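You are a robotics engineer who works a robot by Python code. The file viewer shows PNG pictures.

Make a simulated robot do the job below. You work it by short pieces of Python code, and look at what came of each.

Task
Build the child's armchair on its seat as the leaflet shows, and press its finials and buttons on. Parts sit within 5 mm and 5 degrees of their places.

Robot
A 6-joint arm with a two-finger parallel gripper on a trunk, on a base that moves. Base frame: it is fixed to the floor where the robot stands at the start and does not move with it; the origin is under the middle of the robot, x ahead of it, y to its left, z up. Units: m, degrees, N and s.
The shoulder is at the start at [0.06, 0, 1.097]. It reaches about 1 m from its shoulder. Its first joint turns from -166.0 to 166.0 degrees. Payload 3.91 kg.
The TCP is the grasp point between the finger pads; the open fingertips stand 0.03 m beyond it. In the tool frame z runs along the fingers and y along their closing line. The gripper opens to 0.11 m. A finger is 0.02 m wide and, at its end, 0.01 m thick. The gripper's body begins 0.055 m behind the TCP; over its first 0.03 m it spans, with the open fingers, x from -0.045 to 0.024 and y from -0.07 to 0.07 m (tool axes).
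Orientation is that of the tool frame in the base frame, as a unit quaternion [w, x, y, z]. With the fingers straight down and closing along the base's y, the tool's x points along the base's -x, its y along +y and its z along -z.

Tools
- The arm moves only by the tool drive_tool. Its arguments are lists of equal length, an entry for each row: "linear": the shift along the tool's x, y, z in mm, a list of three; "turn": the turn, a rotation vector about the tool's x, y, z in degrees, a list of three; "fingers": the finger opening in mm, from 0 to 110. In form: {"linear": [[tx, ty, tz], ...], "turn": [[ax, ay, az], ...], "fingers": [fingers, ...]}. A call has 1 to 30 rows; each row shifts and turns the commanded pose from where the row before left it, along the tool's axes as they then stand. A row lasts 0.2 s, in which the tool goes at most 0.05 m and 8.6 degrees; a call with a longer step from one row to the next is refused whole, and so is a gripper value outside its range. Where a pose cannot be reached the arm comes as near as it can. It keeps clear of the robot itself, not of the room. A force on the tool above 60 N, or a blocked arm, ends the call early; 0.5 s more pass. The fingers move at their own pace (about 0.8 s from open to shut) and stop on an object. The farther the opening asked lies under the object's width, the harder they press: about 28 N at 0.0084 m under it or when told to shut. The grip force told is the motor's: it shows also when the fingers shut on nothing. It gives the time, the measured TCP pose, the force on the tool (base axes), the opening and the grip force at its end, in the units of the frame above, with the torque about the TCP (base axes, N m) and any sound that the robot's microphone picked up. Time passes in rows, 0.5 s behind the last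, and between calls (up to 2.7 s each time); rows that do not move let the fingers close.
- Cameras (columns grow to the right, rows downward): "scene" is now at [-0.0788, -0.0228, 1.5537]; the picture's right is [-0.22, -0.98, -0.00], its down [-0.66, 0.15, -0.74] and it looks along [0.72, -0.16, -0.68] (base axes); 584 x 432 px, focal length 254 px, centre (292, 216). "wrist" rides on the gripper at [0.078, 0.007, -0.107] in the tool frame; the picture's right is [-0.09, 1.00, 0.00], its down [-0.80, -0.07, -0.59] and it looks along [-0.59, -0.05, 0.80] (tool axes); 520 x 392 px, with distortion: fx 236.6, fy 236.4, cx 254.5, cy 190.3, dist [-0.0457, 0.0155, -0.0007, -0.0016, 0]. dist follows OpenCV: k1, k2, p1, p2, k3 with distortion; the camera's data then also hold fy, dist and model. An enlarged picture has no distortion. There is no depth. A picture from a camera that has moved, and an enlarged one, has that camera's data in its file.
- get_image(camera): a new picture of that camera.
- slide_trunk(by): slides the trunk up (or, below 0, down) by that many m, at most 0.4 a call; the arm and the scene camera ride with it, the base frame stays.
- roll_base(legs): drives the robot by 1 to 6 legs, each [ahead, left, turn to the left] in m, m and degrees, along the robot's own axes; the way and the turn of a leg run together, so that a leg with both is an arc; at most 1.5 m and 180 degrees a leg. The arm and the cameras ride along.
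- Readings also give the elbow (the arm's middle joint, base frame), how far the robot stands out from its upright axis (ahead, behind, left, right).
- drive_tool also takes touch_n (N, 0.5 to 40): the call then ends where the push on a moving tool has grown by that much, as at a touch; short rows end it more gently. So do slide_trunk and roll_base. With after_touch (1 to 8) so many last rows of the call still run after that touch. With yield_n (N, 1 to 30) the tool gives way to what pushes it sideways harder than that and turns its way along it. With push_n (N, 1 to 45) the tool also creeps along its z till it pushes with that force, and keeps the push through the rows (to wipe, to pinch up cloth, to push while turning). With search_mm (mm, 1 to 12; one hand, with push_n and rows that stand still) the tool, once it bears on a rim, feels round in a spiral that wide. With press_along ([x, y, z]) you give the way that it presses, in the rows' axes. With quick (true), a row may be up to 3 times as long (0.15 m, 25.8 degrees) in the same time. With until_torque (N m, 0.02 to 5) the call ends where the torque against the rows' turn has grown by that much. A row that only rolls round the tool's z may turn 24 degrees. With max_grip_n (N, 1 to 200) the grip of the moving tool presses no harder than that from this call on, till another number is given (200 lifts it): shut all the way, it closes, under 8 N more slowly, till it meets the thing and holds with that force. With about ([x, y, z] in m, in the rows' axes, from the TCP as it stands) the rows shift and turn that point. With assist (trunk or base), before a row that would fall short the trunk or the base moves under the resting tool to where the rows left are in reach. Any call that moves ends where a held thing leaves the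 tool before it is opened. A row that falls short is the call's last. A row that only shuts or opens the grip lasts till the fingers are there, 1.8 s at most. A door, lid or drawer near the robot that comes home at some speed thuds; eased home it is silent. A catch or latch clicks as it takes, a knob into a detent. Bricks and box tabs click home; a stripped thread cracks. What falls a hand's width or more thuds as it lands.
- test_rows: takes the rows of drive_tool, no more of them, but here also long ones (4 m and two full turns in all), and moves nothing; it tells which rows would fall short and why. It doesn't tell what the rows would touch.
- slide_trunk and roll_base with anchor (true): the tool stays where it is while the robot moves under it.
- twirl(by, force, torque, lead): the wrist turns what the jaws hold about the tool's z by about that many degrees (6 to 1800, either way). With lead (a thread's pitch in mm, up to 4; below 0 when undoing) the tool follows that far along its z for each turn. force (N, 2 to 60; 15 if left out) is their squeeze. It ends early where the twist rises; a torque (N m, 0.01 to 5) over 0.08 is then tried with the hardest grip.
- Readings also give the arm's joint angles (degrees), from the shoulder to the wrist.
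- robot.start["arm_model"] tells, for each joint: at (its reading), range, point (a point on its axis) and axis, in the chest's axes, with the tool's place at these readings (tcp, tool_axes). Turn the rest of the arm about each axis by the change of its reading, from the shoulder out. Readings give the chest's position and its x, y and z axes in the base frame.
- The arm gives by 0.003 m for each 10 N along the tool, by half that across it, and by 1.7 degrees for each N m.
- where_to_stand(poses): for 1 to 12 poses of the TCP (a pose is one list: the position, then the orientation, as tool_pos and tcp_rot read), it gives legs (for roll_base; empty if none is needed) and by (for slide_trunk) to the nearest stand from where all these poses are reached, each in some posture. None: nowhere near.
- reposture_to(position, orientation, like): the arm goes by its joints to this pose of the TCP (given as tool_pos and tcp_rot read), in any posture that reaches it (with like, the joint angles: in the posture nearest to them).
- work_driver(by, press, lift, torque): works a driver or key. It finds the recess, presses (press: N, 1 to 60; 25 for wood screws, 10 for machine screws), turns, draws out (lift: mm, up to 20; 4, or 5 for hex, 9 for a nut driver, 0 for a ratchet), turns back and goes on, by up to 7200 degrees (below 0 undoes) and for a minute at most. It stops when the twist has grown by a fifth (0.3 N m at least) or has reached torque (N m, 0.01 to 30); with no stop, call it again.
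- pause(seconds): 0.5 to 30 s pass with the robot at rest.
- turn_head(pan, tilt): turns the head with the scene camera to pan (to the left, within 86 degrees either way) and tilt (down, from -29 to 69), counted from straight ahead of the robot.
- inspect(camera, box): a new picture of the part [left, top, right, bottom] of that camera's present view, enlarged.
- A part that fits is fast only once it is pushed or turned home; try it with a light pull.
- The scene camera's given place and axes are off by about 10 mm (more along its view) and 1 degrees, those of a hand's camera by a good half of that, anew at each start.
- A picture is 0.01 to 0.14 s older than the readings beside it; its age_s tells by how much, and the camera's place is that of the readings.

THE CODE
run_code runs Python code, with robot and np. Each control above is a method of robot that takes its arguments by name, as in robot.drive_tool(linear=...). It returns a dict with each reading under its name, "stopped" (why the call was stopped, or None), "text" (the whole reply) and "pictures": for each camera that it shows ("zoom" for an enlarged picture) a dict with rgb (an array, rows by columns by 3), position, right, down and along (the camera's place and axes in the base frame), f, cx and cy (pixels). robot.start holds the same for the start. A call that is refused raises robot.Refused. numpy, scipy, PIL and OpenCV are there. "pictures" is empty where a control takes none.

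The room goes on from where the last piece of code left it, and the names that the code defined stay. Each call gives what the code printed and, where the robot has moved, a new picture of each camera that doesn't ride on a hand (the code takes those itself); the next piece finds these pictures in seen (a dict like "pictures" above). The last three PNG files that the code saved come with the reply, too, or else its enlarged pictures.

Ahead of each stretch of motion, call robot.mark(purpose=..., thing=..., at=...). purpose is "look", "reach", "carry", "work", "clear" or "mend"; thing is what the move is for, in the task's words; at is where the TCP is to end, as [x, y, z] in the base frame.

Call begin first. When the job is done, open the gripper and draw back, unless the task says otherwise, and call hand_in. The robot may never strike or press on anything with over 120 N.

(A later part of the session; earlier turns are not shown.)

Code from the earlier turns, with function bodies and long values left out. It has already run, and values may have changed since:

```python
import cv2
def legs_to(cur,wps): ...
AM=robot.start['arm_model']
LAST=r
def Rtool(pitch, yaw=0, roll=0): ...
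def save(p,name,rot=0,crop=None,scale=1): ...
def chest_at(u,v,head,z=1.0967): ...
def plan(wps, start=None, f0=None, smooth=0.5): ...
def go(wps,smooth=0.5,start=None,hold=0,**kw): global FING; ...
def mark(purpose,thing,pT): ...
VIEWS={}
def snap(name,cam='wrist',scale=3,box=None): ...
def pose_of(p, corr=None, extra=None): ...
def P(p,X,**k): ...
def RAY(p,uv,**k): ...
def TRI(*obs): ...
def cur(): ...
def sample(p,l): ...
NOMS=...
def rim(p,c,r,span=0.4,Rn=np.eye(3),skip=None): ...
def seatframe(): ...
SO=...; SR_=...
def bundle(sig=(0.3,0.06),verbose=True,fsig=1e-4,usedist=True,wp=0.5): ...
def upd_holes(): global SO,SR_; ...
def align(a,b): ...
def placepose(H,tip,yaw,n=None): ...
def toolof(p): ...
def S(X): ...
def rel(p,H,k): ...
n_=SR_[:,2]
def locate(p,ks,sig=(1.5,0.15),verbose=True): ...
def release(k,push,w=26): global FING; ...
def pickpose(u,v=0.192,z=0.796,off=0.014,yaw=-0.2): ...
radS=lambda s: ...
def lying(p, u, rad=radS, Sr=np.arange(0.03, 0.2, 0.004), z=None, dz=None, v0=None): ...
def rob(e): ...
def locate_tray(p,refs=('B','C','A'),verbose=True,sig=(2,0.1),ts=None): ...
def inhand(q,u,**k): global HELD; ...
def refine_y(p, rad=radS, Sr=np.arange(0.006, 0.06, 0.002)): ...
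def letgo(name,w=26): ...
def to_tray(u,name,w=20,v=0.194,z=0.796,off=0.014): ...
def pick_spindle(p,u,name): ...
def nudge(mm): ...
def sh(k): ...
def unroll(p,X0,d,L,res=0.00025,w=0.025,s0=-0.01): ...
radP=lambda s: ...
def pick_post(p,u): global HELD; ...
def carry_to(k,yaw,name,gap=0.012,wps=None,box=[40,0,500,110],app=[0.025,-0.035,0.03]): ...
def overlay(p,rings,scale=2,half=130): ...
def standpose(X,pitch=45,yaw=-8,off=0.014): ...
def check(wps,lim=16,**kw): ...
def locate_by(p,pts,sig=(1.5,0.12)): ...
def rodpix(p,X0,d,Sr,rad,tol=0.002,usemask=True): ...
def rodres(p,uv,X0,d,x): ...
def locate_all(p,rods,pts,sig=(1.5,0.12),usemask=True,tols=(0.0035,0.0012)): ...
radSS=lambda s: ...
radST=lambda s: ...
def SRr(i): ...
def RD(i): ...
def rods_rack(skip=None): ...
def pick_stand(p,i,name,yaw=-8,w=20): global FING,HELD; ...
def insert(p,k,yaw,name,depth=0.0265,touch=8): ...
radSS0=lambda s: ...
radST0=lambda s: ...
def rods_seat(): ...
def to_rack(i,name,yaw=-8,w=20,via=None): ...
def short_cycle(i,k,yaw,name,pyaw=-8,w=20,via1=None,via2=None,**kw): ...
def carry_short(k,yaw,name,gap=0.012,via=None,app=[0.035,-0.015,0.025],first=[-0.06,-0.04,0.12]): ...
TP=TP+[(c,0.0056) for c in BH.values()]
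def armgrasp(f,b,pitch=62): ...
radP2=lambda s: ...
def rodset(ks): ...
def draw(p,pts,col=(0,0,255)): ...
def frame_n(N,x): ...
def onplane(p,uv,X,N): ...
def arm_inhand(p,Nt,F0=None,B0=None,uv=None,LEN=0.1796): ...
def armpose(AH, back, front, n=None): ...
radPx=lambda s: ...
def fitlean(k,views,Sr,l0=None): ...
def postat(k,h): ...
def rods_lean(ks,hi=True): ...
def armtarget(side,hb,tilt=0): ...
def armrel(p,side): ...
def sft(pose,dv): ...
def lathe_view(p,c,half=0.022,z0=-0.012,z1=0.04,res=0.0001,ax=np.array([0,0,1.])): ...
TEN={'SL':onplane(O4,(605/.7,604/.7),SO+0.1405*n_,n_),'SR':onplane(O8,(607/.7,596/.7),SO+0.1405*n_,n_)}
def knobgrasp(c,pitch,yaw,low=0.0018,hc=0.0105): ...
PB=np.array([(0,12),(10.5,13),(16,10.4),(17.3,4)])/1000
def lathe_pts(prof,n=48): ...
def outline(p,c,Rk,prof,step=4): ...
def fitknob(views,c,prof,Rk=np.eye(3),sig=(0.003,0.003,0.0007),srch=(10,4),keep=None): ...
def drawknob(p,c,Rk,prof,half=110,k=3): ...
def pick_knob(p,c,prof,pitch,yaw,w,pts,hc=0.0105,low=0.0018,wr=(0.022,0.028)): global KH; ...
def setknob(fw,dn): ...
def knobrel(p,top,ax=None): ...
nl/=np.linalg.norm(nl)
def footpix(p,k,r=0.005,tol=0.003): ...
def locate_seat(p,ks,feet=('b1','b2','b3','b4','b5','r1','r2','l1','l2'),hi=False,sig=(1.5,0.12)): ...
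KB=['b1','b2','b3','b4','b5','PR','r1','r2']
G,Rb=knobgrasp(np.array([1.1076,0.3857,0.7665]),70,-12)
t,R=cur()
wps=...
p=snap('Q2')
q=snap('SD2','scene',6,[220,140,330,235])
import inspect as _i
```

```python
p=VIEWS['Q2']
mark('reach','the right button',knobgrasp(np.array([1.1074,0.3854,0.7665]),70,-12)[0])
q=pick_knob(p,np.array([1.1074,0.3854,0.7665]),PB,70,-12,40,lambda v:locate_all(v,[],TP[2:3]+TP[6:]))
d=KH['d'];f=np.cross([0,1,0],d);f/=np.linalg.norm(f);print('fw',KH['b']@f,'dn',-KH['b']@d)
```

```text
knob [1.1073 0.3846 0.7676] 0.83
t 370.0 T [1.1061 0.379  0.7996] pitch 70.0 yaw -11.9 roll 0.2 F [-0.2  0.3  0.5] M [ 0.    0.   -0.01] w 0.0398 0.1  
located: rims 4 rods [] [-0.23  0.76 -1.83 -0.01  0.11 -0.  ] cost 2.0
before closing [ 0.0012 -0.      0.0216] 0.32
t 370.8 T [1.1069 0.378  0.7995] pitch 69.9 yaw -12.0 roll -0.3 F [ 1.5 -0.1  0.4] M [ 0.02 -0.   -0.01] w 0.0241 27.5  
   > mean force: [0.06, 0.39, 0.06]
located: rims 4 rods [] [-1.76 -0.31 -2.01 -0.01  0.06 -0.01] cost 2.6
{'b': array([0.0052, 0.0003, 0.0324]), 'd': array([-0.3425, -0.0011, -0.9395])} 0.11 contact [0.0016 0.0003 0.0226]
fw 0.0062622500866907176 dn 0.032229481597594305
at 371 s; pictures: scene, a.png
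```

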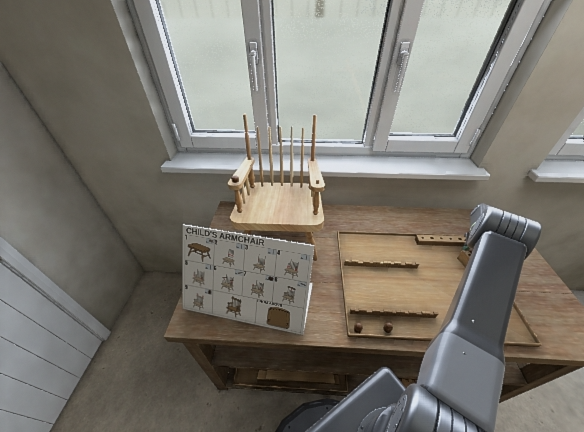

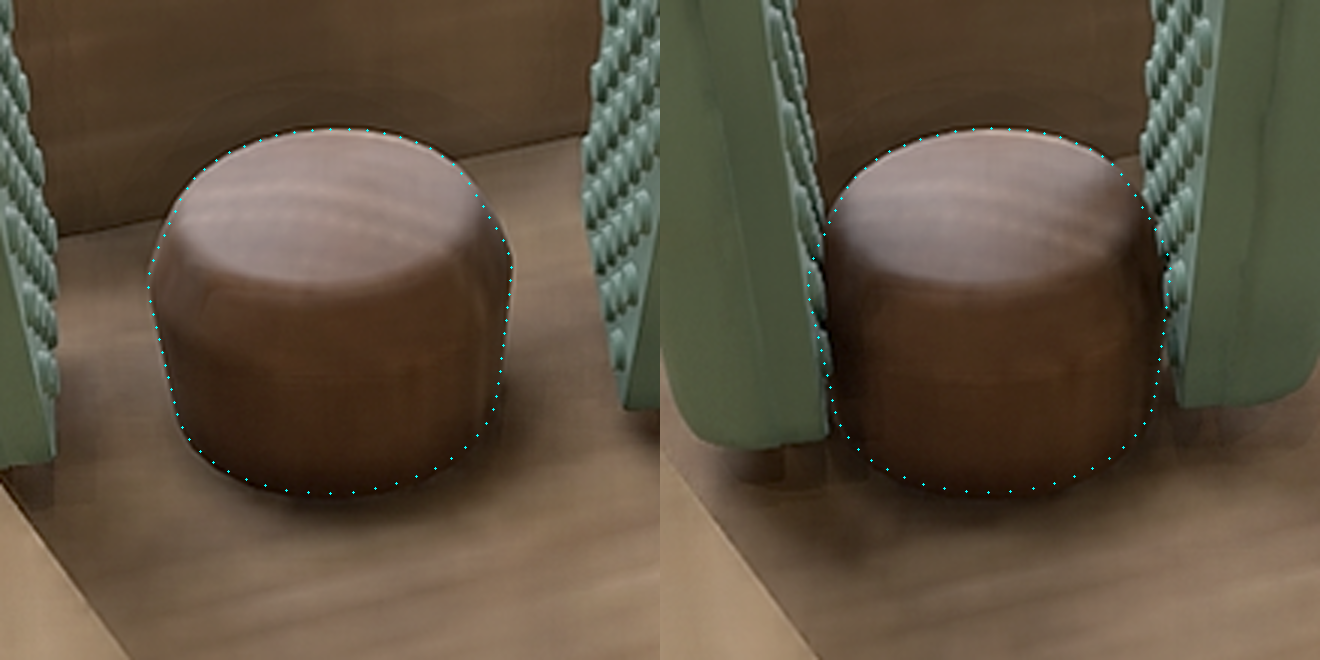

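```python
setknob(0.0070,0.0328);print(KH)
t,R=cur()
Gp,Rp=placepose(KH,TEN['SR']+0.014*nl,4,nl);print(Gp,S(Gp))
wps=[(t+[0,0,0.06],R,0,0.12),(np.array([0.66,0.34,1.15]),Rp,0,0.22),(Gp+0.04*nl,Rp,0,0.15),(Gp,Rp,0,0.08)]
ok=check(wps)
if ok:
    mark('carry','the right button',Gp-0.027*nl)
    r=go(wps)
    p=snap('B2');locate_seat(p,['b1','b2','b3','b4','b5','r1','r2'],feet=('b1','b2','b3','b4','b5','r1','r2'))
    knobrel(p,TEN['SR']);print(P(p,TEN['SR']));save(p,'a.png')
```

```text
{'b': array([0.0047, 0.0004, 0.0332]), 'd': array([-0.3425, -0.0011, -0.9395])}
[0.4765 0.3986 1.143 ] [ 140.6487 -182.6904  187.3995]
OK rows 27 err 0.0 min [-73  38   0  23  -3  47 -27] max [-20  88   0  68  10  71  15] step [3 5 0 7 1 3 3] end [-73  47   0  52  -3  67  15]
t 377.3 T [0.4775 0.3983 1.1459] pitch 76.4 yaw 3.6 roll 0.5 F [ 0.6  0.7 -0.4] M [0.02 0.02 0.02] w 0.0241 28.1  
located: rods [10, 10, 10, 10, 7, 10] feet ['b1', 'b2', 'b3', 'b4'] [-0.38  0.83  0.33 -0.03  0.03 -0.04] cost 6.0
knob bottom - tenon top [ 0.67 -0.52 16.02] lean [0.03 0.65]
[820.9446 743.8479]
at 377 s; pictures: scene, a.png
```

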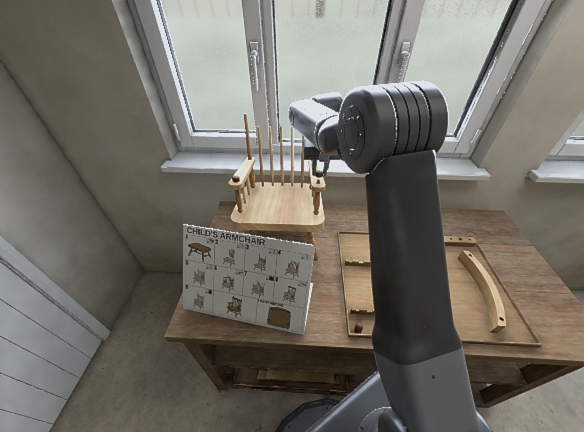

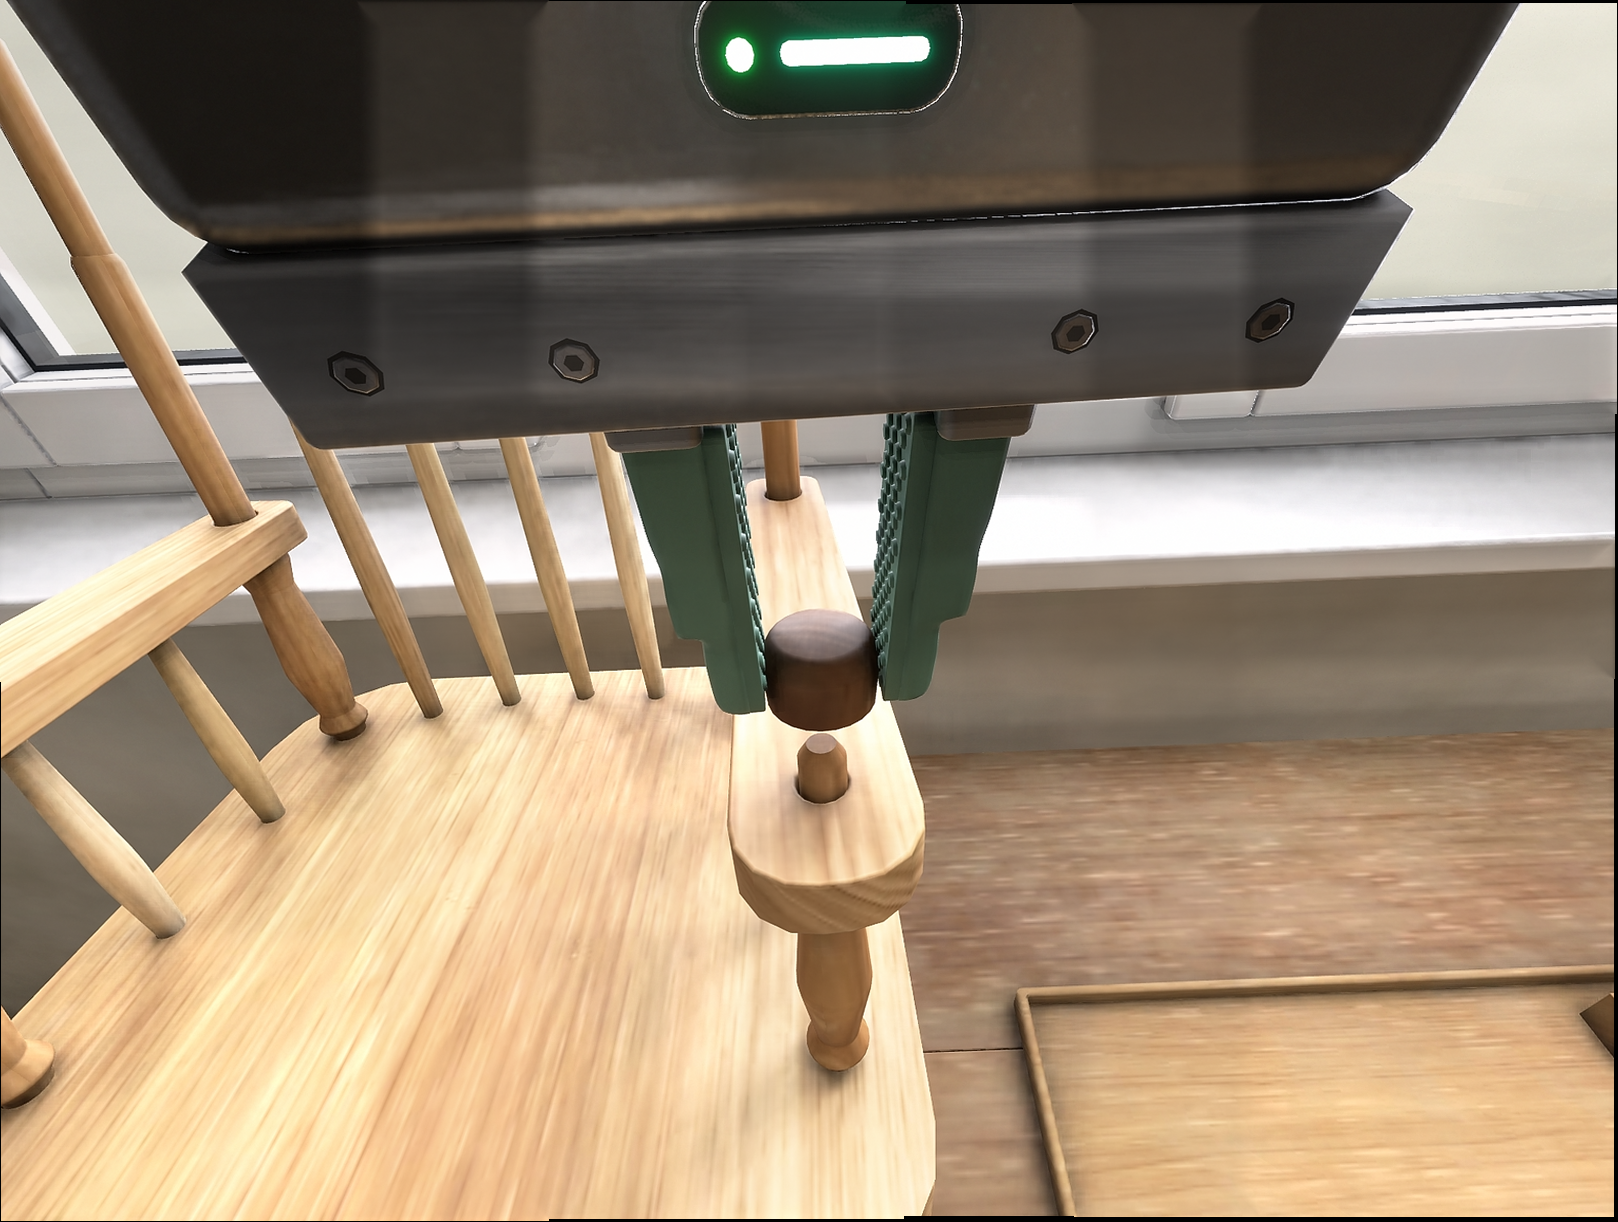

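```python
TEN['SR']=onplane(p,np.array([821.3,743.8]),SO+0.1405*n_,n_);knobrel(p,TEN['SR'])
G1,Rp=placepose(KH,TEN['SR']+0.003*nl,4,nl)
mark('work','press the right button on',G1-0.0155*nl)
r=go([(G1,Rp,0,0.025),(G1-0.020*nl,Rp,0,0.012)],start=toolof(p),smooth=0.2,touch_n=6)
print(r['text'][-600:])
p=snap('B3');locate_seat(p,['b1','b2','b3','b4','b5','r1','r2'],feet=('b1','b2','b3','b4','b5','r1','r2'));knobrel(p,TEN['SR'])
save(p,'a.png',crop=(560,450,1100,1000),scale=2)
```

```text
knob bottom - tenon top [ 0.58 -0.53 16.02] lean [0.03 0.65]
t 380.0 T [0.4756 0.3947 1.1191] pitch 76.6 yaw 4.3 roll 0.2 F [ 0.7 -2.8  2.5] M [-0.04 -0.12  0.01] w 0.024 28.1 STOP: stopped in row 11: the force on the tool changed by as much as was asked; the commanded pose now lies on the row's line, as far along as the tool got
   > heard: snap
   > stopped in row 11: the force on the tool changed by as much as was asked; the commanded pose now lies on the row's line, as far along as the tool got

joint angles: [-72.8, 48.2, 0.0, 54.8, -3.3, 63.9, 15.1]
elbow: [0.7048, -0.6264, 1.4478]
joints allow a turn about the tool's z of: [150.0, -180.0]
trunk travel left (down, up): [-0.538, 0.002]
robot x, y, heading: [0.6364, -0.9301, 15.0]
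stands out: [0.385, 0.28, 0.662, 0.28]
chest position: [0.6368, -0.9293, 1.1226]
chest axes: [[0.9659, 0.2591, 0.0], [-0.2591, 0.9659, -0.0017], [-0.0004, 0.0016, 1.0]]
head pan, tilt: [58.0, 42.0]
heard: snap
stopped in row 11: the force on the tool changed by as much as was asked; the commanded pose now lies on the row's line, as far along as the tool got
located: rods [10, 10, 10, 10, 10] feet ['b1', 'b2', 'b3', 'b4'] [ 0.4  -1.02  0.4   0.05  0.02 -0.01] cost 5.3
knob bottom - tenon top [-0.31 -0.28 -9.43] lean [-0.34  0.76]
at 380 s; pictures: scene, a.png
```

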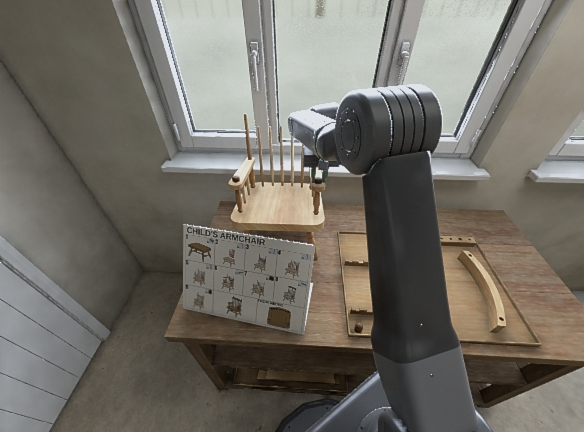

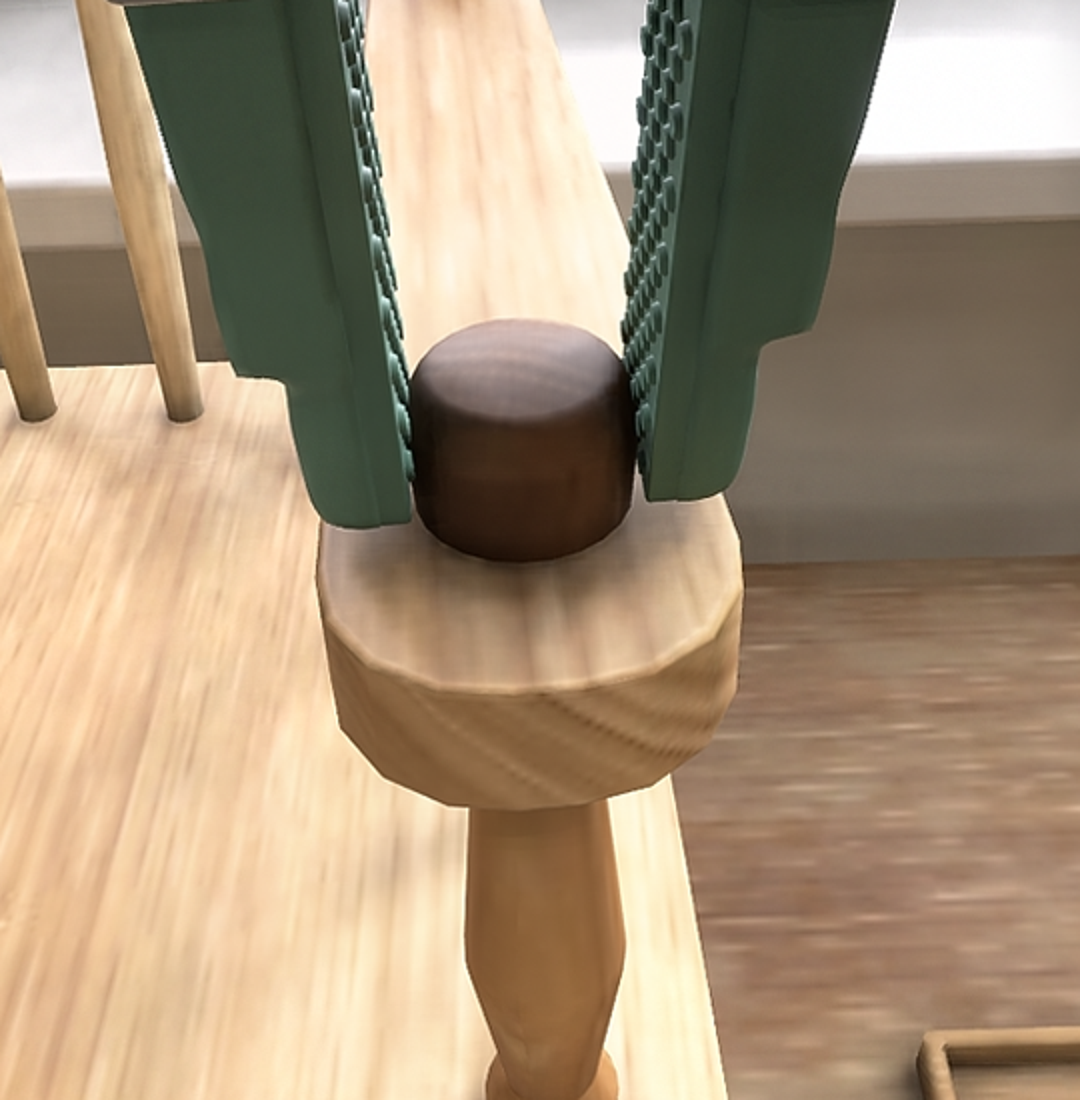

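```python
t,R=cur()
r=go([(t-0.007*nl,R,0,0.008)],smooth=0.0,touch_n=11)
p=snap('B4');locate_seat(p,['b1','b2','b3','b4','b5','r1','r2'],feet=('b1','b2','b3','b4','b5','r1','r2'));knobrel(p,TEN['SR'])
save(p,'a.png',crop=(560,450,1100,1000),scale=2)
```

```text
t 381.8 T [0.4759 0.3954 1.1198] pitch 76.2 yaw 4.4 roll 0.5 F [ 0.2 -1.3  2.7] M [0.05 0.01 0.  ] w 0.024 27.6 STOP: stopped in row 5: the force on the tool changed by as much as was asked; the commanded pose now lies on the row's line, as far along as the tool got
   > stopped in row 5: the force on the tool changed by as much as was asked; the commanded pose now lies on the row's line, as far along as the tool got
located: rods [10, 10, 10, 11, 11] feet ['b1', 'b2', 'b3', 'b4'] [ 0.84 -0.12 -0.59  0.01 -0.02 -0.01] cost 5.7
knob bottom - tenon top [ 0.07 -0.91 -8.91] lean [0.05 0.46]
at 382 s; pictures: scene, a.png
```

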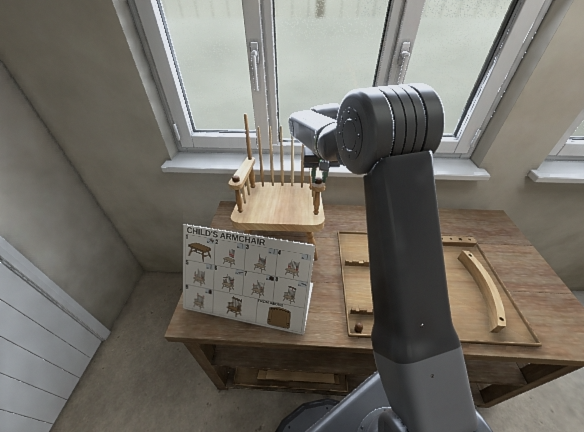

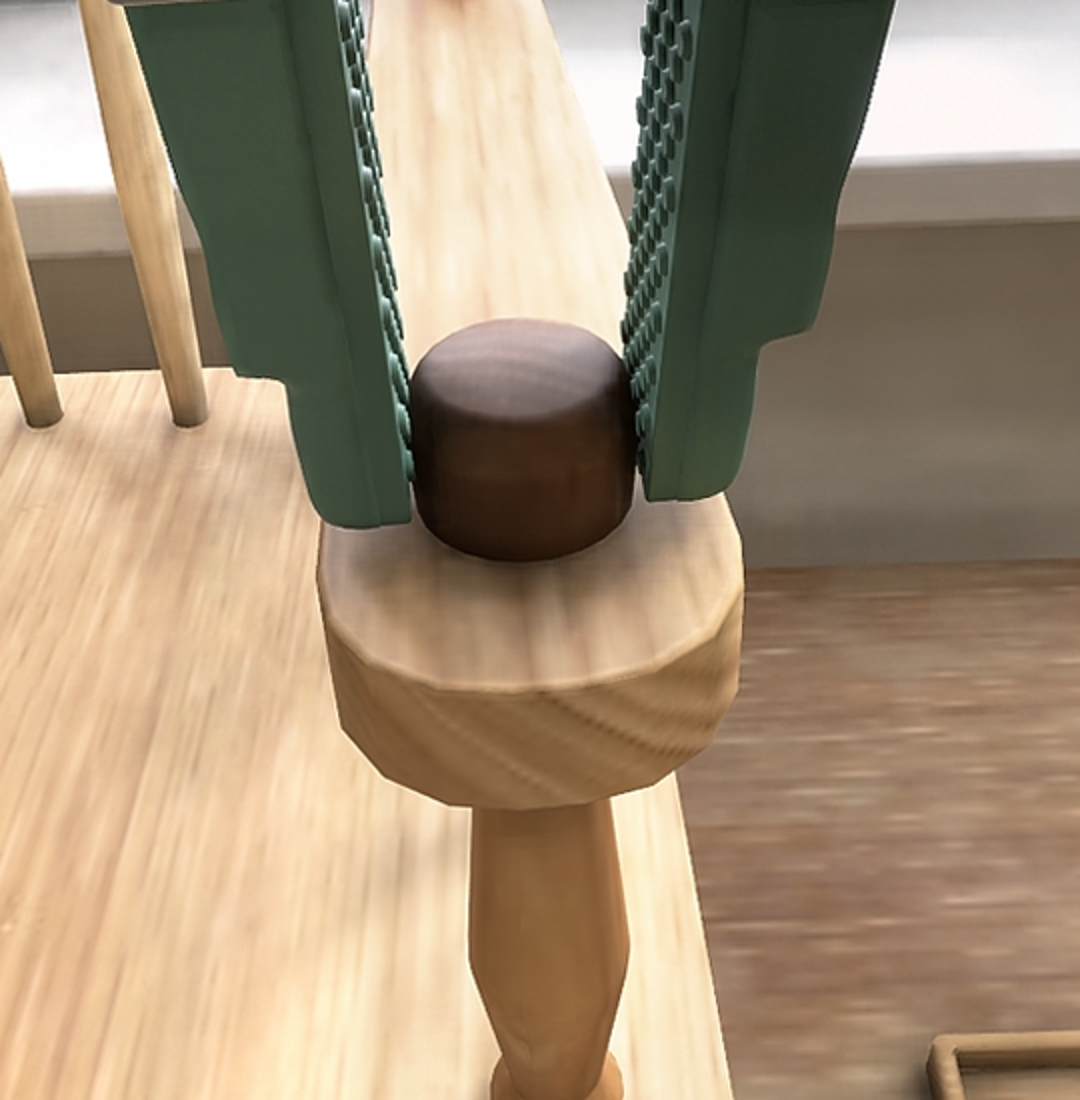

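```python
print(list(VIEWS)[-16:])
ps=snap('S_b',cam='scene',scale=6,box=(215,150,340,215));print(ps['rgb'].shape)
save(ps,'b.png',scale=2)
for k in list(VIEWS)[-16:]:
    v=VIEWS[k];print(k,v['cam'],S(v['tool'][0]).round(1),v['width'])
```

```text
['SC', 'O5', 'O6', 'O7', 'O8', 'Q', 'K4', 'K5', 'R', 'R2', 'R3', 'Q2', 'SD2', 'B2', 'B3', 'B4']
(431, 750, 3)
O5 wrist [ 134.8 -107.5  340.7] 0.0407
O6 wrist [ 133.  -106.6  281.7] 0.0407
O7 wrist [ 133.6 -107.9  184.3] 0.0407
O8 wrist [ 132.8 -109.1  146.1] 0.0407
Q wrist [ 695.5 -162.1 -109.1] 0.0401
K4 wrist [ 770.6 -166.3 -155.3] 0.0398
K5 wrist [ 771.5 -167.3 -155.5] 0.0241
R wrist [-138.1 -180.9  190.4] 0.0247
R2 wrist [-140.2 -184.   162.3] 0.0247
R3 wrist [-139.4 -185.1  159.7] 0.0247
Q2 wrist [ 771.7 -174.2 -109.9] 0.0398
SD2 scene [ 771.7 -174.2 -109.9] 0.0398
B2 wrist [ 141.7 -183.3  190.3] 0.0241
B3 wrist [ 139.8 -184.2  163.3] 0.024
B4 wrist [ 140.1 -183.6  164. ] 0.024
S_b scene [ 140.1 -183.6  164. ] 0.024
at 382 s; pictures: b.png
```

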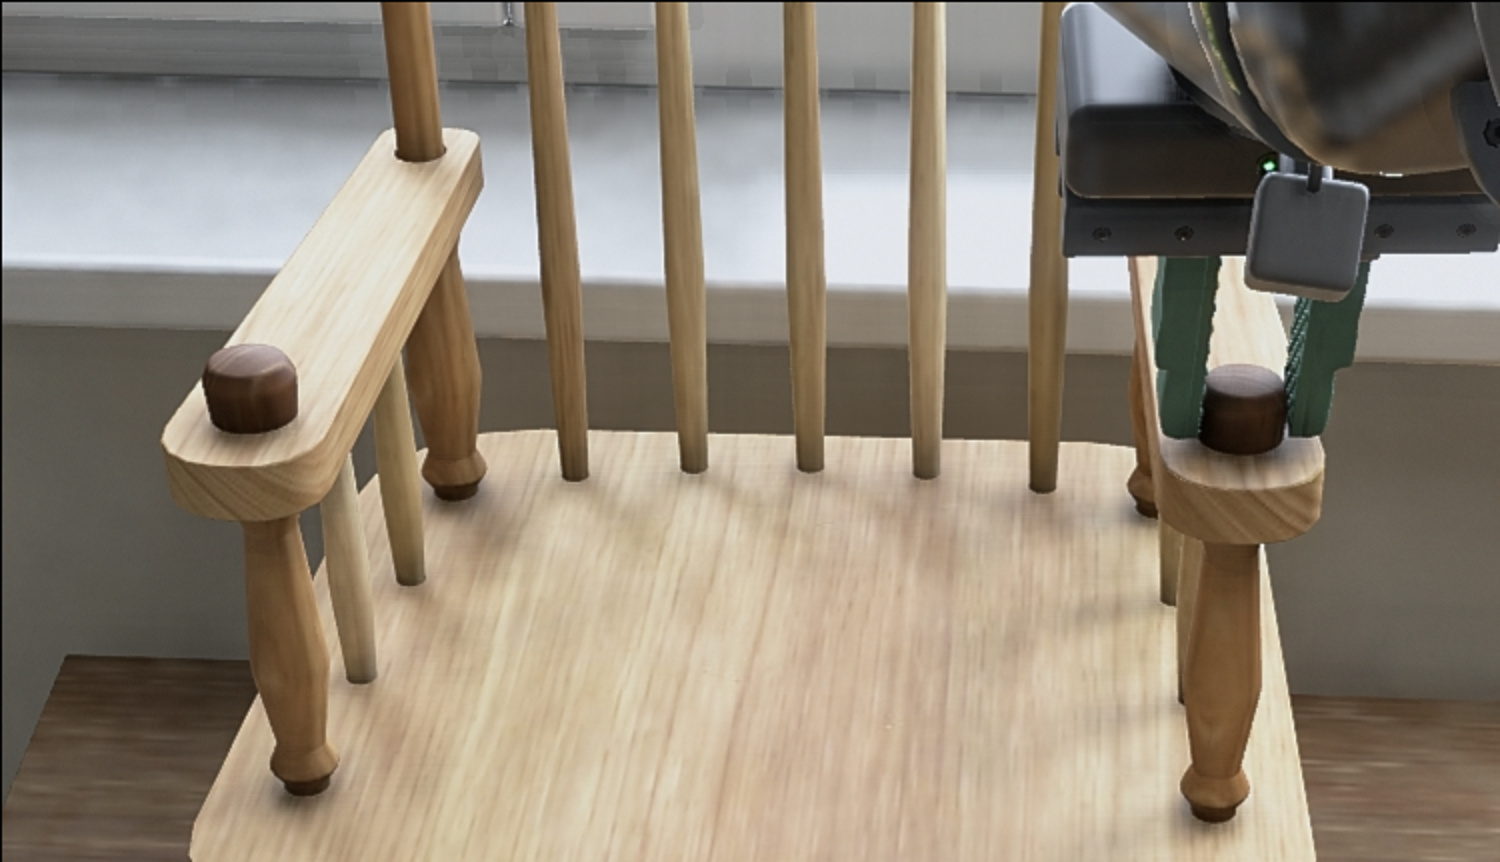

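```python
a=VIEWS['R3']['rgb'][550:950,620:1020];b=VIEWS['B4']['rgb'][550:950,620:1020]
save(cv2.resize(np.hstack([a,b]),None,fx=2,fy=2,interpolation=cv2.INTER_CUBIC),'a.png')
locate_seat(ps,['b1','b2','b3','b4','b5','l1','l2'],feet=('b1','b2','b3','b4','b5','l1','l2'),sig=(4,0.3))
ims=[]
for k in('SL','SR'):
    c,e=fitknob([ps],TEN[k]-0.011*n_,PB,Rk=SR_,sig=(0.002,0.0003,0.005),srch=(6,3));print(k,S(c),S(TEN[k]),e);ims.append(drawknob(ps,c,SR_,PB,half=50,k=6))
save(np.hstack(ims),'b.png')
knobrel(VIEWS['R2'],TEN['SL']);knobrel(VIEWS['R3'],TEN['SL'])
```

```text
located: rods [10, 10, 10, 10, 10, 14, 14] feet ['b1', 'b2', 'b3', 'b4', 'b5', 'l1', 'l2'] [-0.16 -0.71  0.38 -0.03 -0.02  0.01] cost 5.6
SL [-139.2458 -176.5481  128.0485] [-140.2577 -176.5308  140.5   ] 0.46
SR [ 140.3239 -176.4429  129.2245] [ 139.9232 -176.4219  140.5   ] 0.48
knob bottom - tenon top [ -0.89  -0.18 -10.84] lean [-0.35  0.64]
knob bottom - tenon top [ -0.81  -0.67 -13.1 ] lean [-0.08 -0.09]
at 382 s; pictures: a.png, b.png
```

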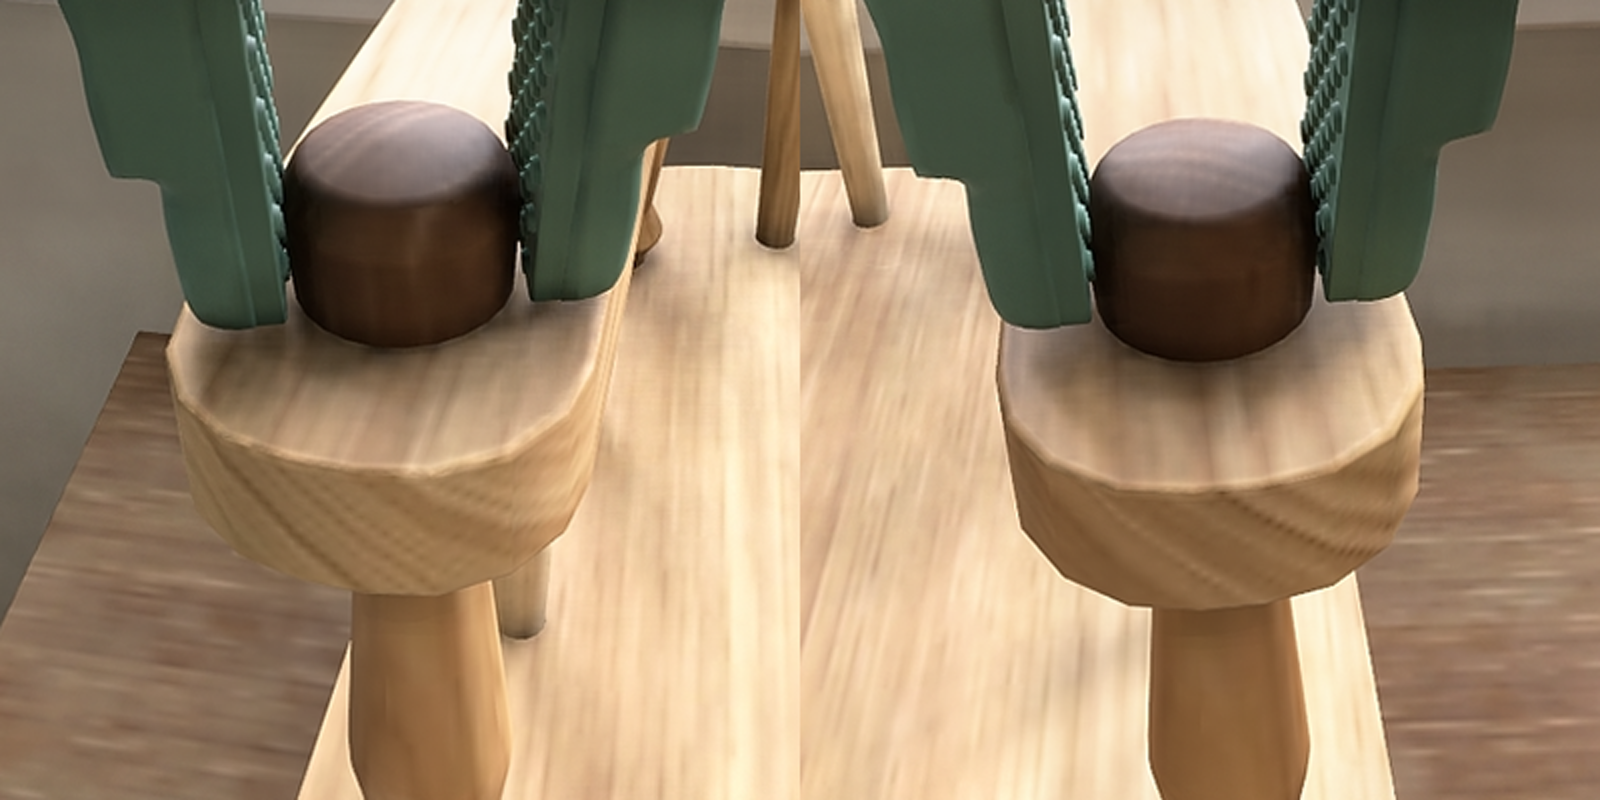

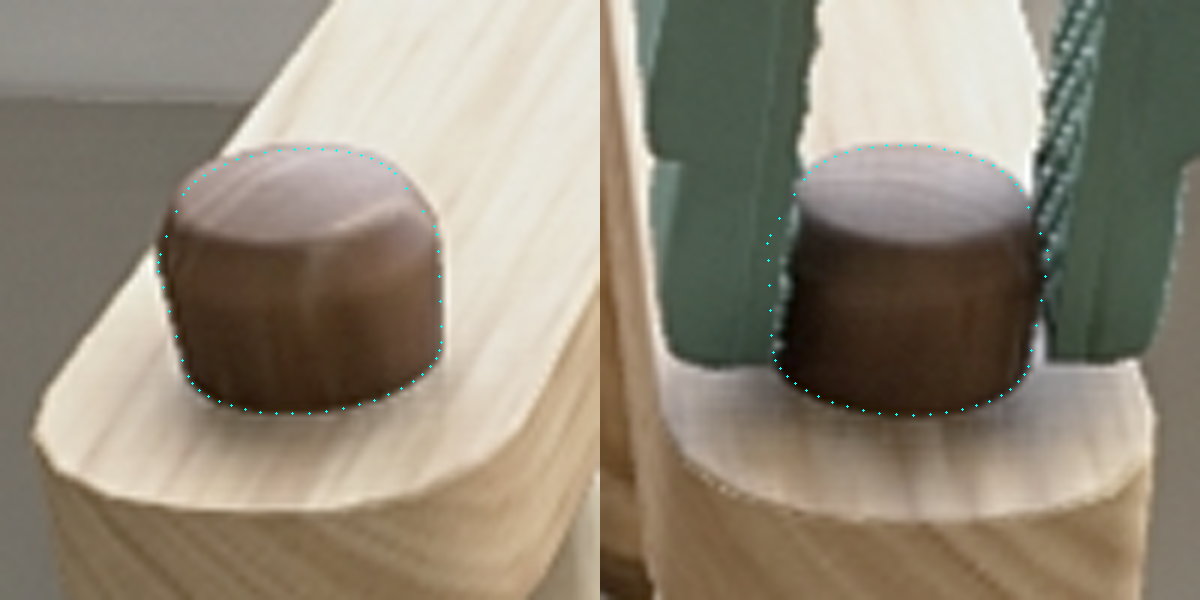

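```python
for k,v in VIEWS.items():
    if v['cam']=='scene': print(k,pose_of(v)[0].round(3),v['rgb'].shape,round(v['f']))
print(AM['range']);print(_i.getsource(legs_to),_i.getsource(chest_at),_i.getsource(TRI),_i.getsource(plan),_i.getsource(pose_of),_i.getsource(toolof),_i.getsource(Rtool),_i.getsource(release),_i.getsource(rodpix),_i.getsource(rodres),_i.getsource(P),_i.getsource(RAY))
pw=snap('S_w',cam='scene',scale=3,box=(60,0,400,260));save(pw,'a.png')
```

```text
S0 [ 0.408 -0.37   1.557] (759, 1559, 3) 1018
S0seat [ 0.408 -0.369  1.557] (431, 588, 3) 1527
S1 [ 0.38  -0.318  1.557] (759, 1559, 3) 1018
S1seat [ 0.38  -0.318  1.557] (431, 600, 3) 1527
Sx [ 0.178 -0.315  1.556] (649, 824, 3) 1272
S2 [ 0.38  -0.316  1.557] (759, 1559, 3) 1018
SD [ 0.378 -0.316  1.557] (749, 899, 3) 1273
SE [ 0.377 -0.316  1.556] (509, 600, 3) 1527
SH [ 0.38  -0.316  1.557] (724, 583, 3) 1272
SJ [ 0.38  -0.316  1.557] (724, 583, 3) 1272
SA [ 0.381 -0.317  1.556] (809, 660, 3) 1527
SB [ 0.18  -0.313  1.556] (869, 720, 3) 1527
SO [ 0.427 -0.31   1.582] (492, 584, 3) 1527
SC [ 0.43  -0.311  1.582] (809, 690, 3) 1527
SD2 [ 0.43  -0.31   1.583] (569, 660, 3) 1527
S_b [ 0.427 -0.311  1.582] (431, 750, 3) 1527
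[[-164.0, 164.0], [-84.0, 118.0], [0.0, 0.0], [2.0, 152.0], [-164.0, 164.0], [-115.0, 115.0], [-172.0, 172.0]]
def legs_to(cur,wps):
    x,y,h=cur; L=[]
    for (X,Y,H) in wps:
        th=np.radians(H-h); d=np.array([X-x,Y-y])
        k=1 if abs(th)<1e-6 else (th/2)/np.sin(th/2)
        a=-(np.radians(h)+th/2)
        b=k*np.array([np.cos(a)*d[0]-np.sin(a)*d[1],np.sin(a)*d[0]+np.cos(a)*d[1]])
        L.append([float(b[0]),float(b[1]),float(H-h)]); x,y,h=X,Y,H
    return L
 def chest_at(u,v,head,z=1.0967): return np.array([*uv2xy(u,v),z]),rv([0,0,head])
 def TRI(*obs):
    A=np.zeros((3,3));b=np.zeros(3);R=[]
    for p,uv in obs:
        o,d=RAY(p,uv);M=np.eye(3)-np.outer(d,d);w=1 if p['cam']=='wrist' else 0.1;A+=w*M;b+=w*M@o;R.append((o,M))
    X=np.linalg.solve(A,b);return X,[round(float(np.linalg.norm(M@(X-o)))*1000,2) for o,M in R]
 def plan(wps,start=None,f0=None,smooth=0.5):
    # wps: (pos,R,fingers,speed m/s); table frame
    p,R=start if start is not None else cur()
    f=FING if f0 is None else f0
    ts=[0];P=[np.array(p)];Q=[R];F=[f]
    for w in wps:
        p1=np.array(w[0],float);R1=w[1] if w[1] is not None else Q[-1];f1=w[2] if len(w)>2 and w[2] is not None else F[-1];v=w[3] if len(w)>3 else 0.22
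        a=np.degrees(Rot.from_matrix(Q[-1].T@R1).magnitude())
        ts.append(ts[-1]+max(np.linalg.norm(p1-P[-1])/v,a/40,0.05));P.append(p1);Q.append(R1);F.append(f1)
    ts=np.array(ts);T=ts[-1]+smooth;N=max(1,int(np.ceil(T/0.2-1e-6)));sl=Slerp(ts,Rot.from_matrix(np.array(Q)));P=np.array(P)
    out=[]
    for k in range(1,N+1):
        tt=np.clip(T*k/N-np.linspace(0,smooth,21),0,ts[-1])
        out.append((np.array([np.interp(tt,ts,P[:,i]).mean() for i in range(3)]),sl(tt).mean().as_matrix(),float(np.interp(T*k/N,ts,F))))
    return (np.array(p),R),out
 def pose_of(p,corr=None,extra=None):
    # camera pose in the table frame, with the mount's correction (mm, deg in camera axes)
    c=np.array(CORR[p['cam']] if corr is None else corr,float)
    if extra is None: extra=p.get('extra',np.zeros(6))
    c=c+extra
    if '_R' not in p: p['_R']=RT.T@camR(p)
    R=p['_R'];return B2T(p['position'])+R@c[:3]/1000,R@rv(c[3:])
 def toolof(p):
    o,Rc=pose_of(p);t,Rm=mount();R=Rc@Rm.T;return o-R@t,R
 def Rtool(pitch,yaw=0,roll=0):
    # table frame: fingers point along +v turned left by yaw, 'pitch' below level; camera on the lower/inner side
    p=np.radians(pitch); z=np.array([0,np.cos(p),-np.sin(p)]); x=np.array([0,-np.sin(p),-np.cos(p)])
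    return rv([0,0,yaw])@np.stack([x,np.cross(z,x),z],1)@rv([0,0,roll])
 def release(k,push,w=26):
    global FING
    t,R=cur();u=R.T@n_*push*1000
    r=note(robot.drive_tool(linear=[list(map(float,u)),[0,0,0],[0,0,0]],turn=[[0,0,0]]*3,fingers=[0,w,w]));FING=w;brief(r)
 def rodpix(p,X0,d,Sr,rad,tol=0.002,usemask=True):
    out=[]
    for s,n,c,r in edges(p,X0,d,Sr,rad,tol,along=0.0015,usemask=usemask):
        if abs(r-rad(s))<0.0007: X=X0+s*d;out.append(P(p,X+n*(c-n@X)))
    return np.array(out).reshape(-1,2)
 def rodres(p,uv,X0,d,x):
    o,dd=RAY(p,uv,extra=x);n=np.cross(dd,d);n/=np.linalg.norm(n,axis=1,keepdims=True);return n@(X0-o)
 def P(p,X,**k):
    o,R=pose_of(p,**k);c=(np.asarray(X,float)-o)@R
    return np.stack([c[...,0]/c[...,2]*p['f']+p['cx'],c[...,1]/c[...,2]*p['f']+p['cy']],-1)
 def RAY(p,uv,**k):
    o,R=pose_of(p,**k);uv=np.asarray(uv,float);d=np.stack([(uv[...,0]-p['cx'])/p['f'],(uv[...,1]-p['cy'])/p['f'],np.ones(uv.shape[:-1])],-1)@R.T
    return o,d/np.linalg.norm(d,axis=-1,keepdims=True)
at 382 s; pictures: a.png
```

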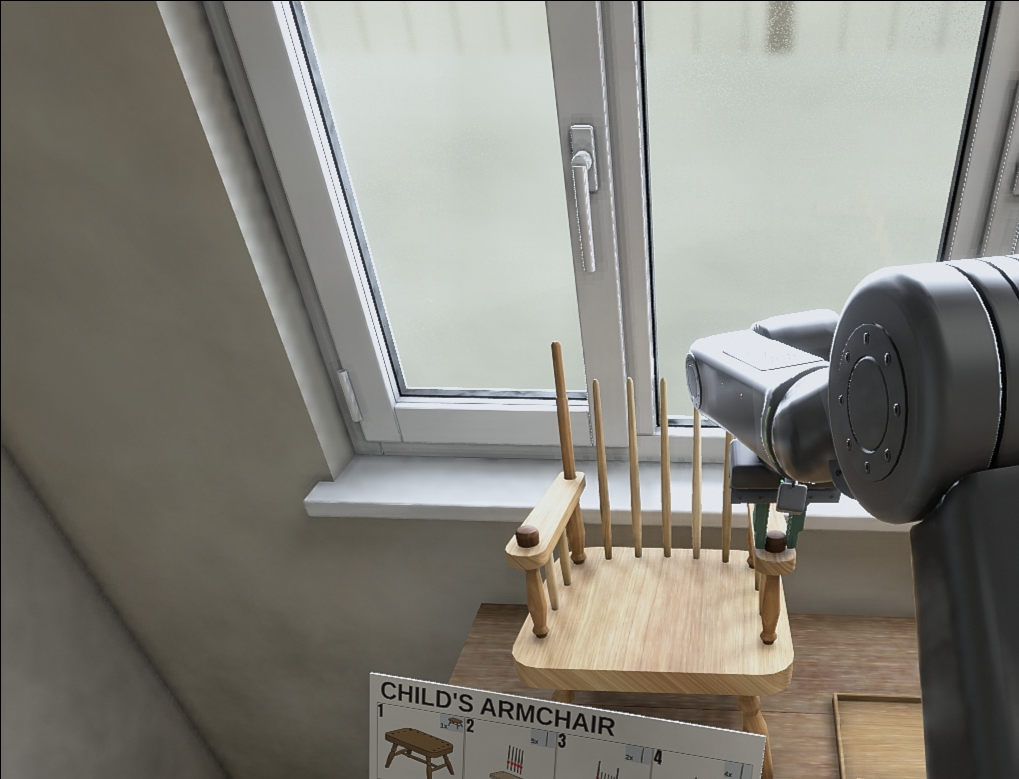

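```python
p0=dict(robot.start['pictures']['scene']);p0['cam']='scene';print(pose_of(p0)[0]);save(p0,'a.png',scale=2.5)
save(VIEWS['SB'],'b.png');save(VIEWS['SC'],'c.png')
```

```text
[-0.424   0.2903  1.5554]
at 382 s; pictures: a.png, b.png, c.png
```

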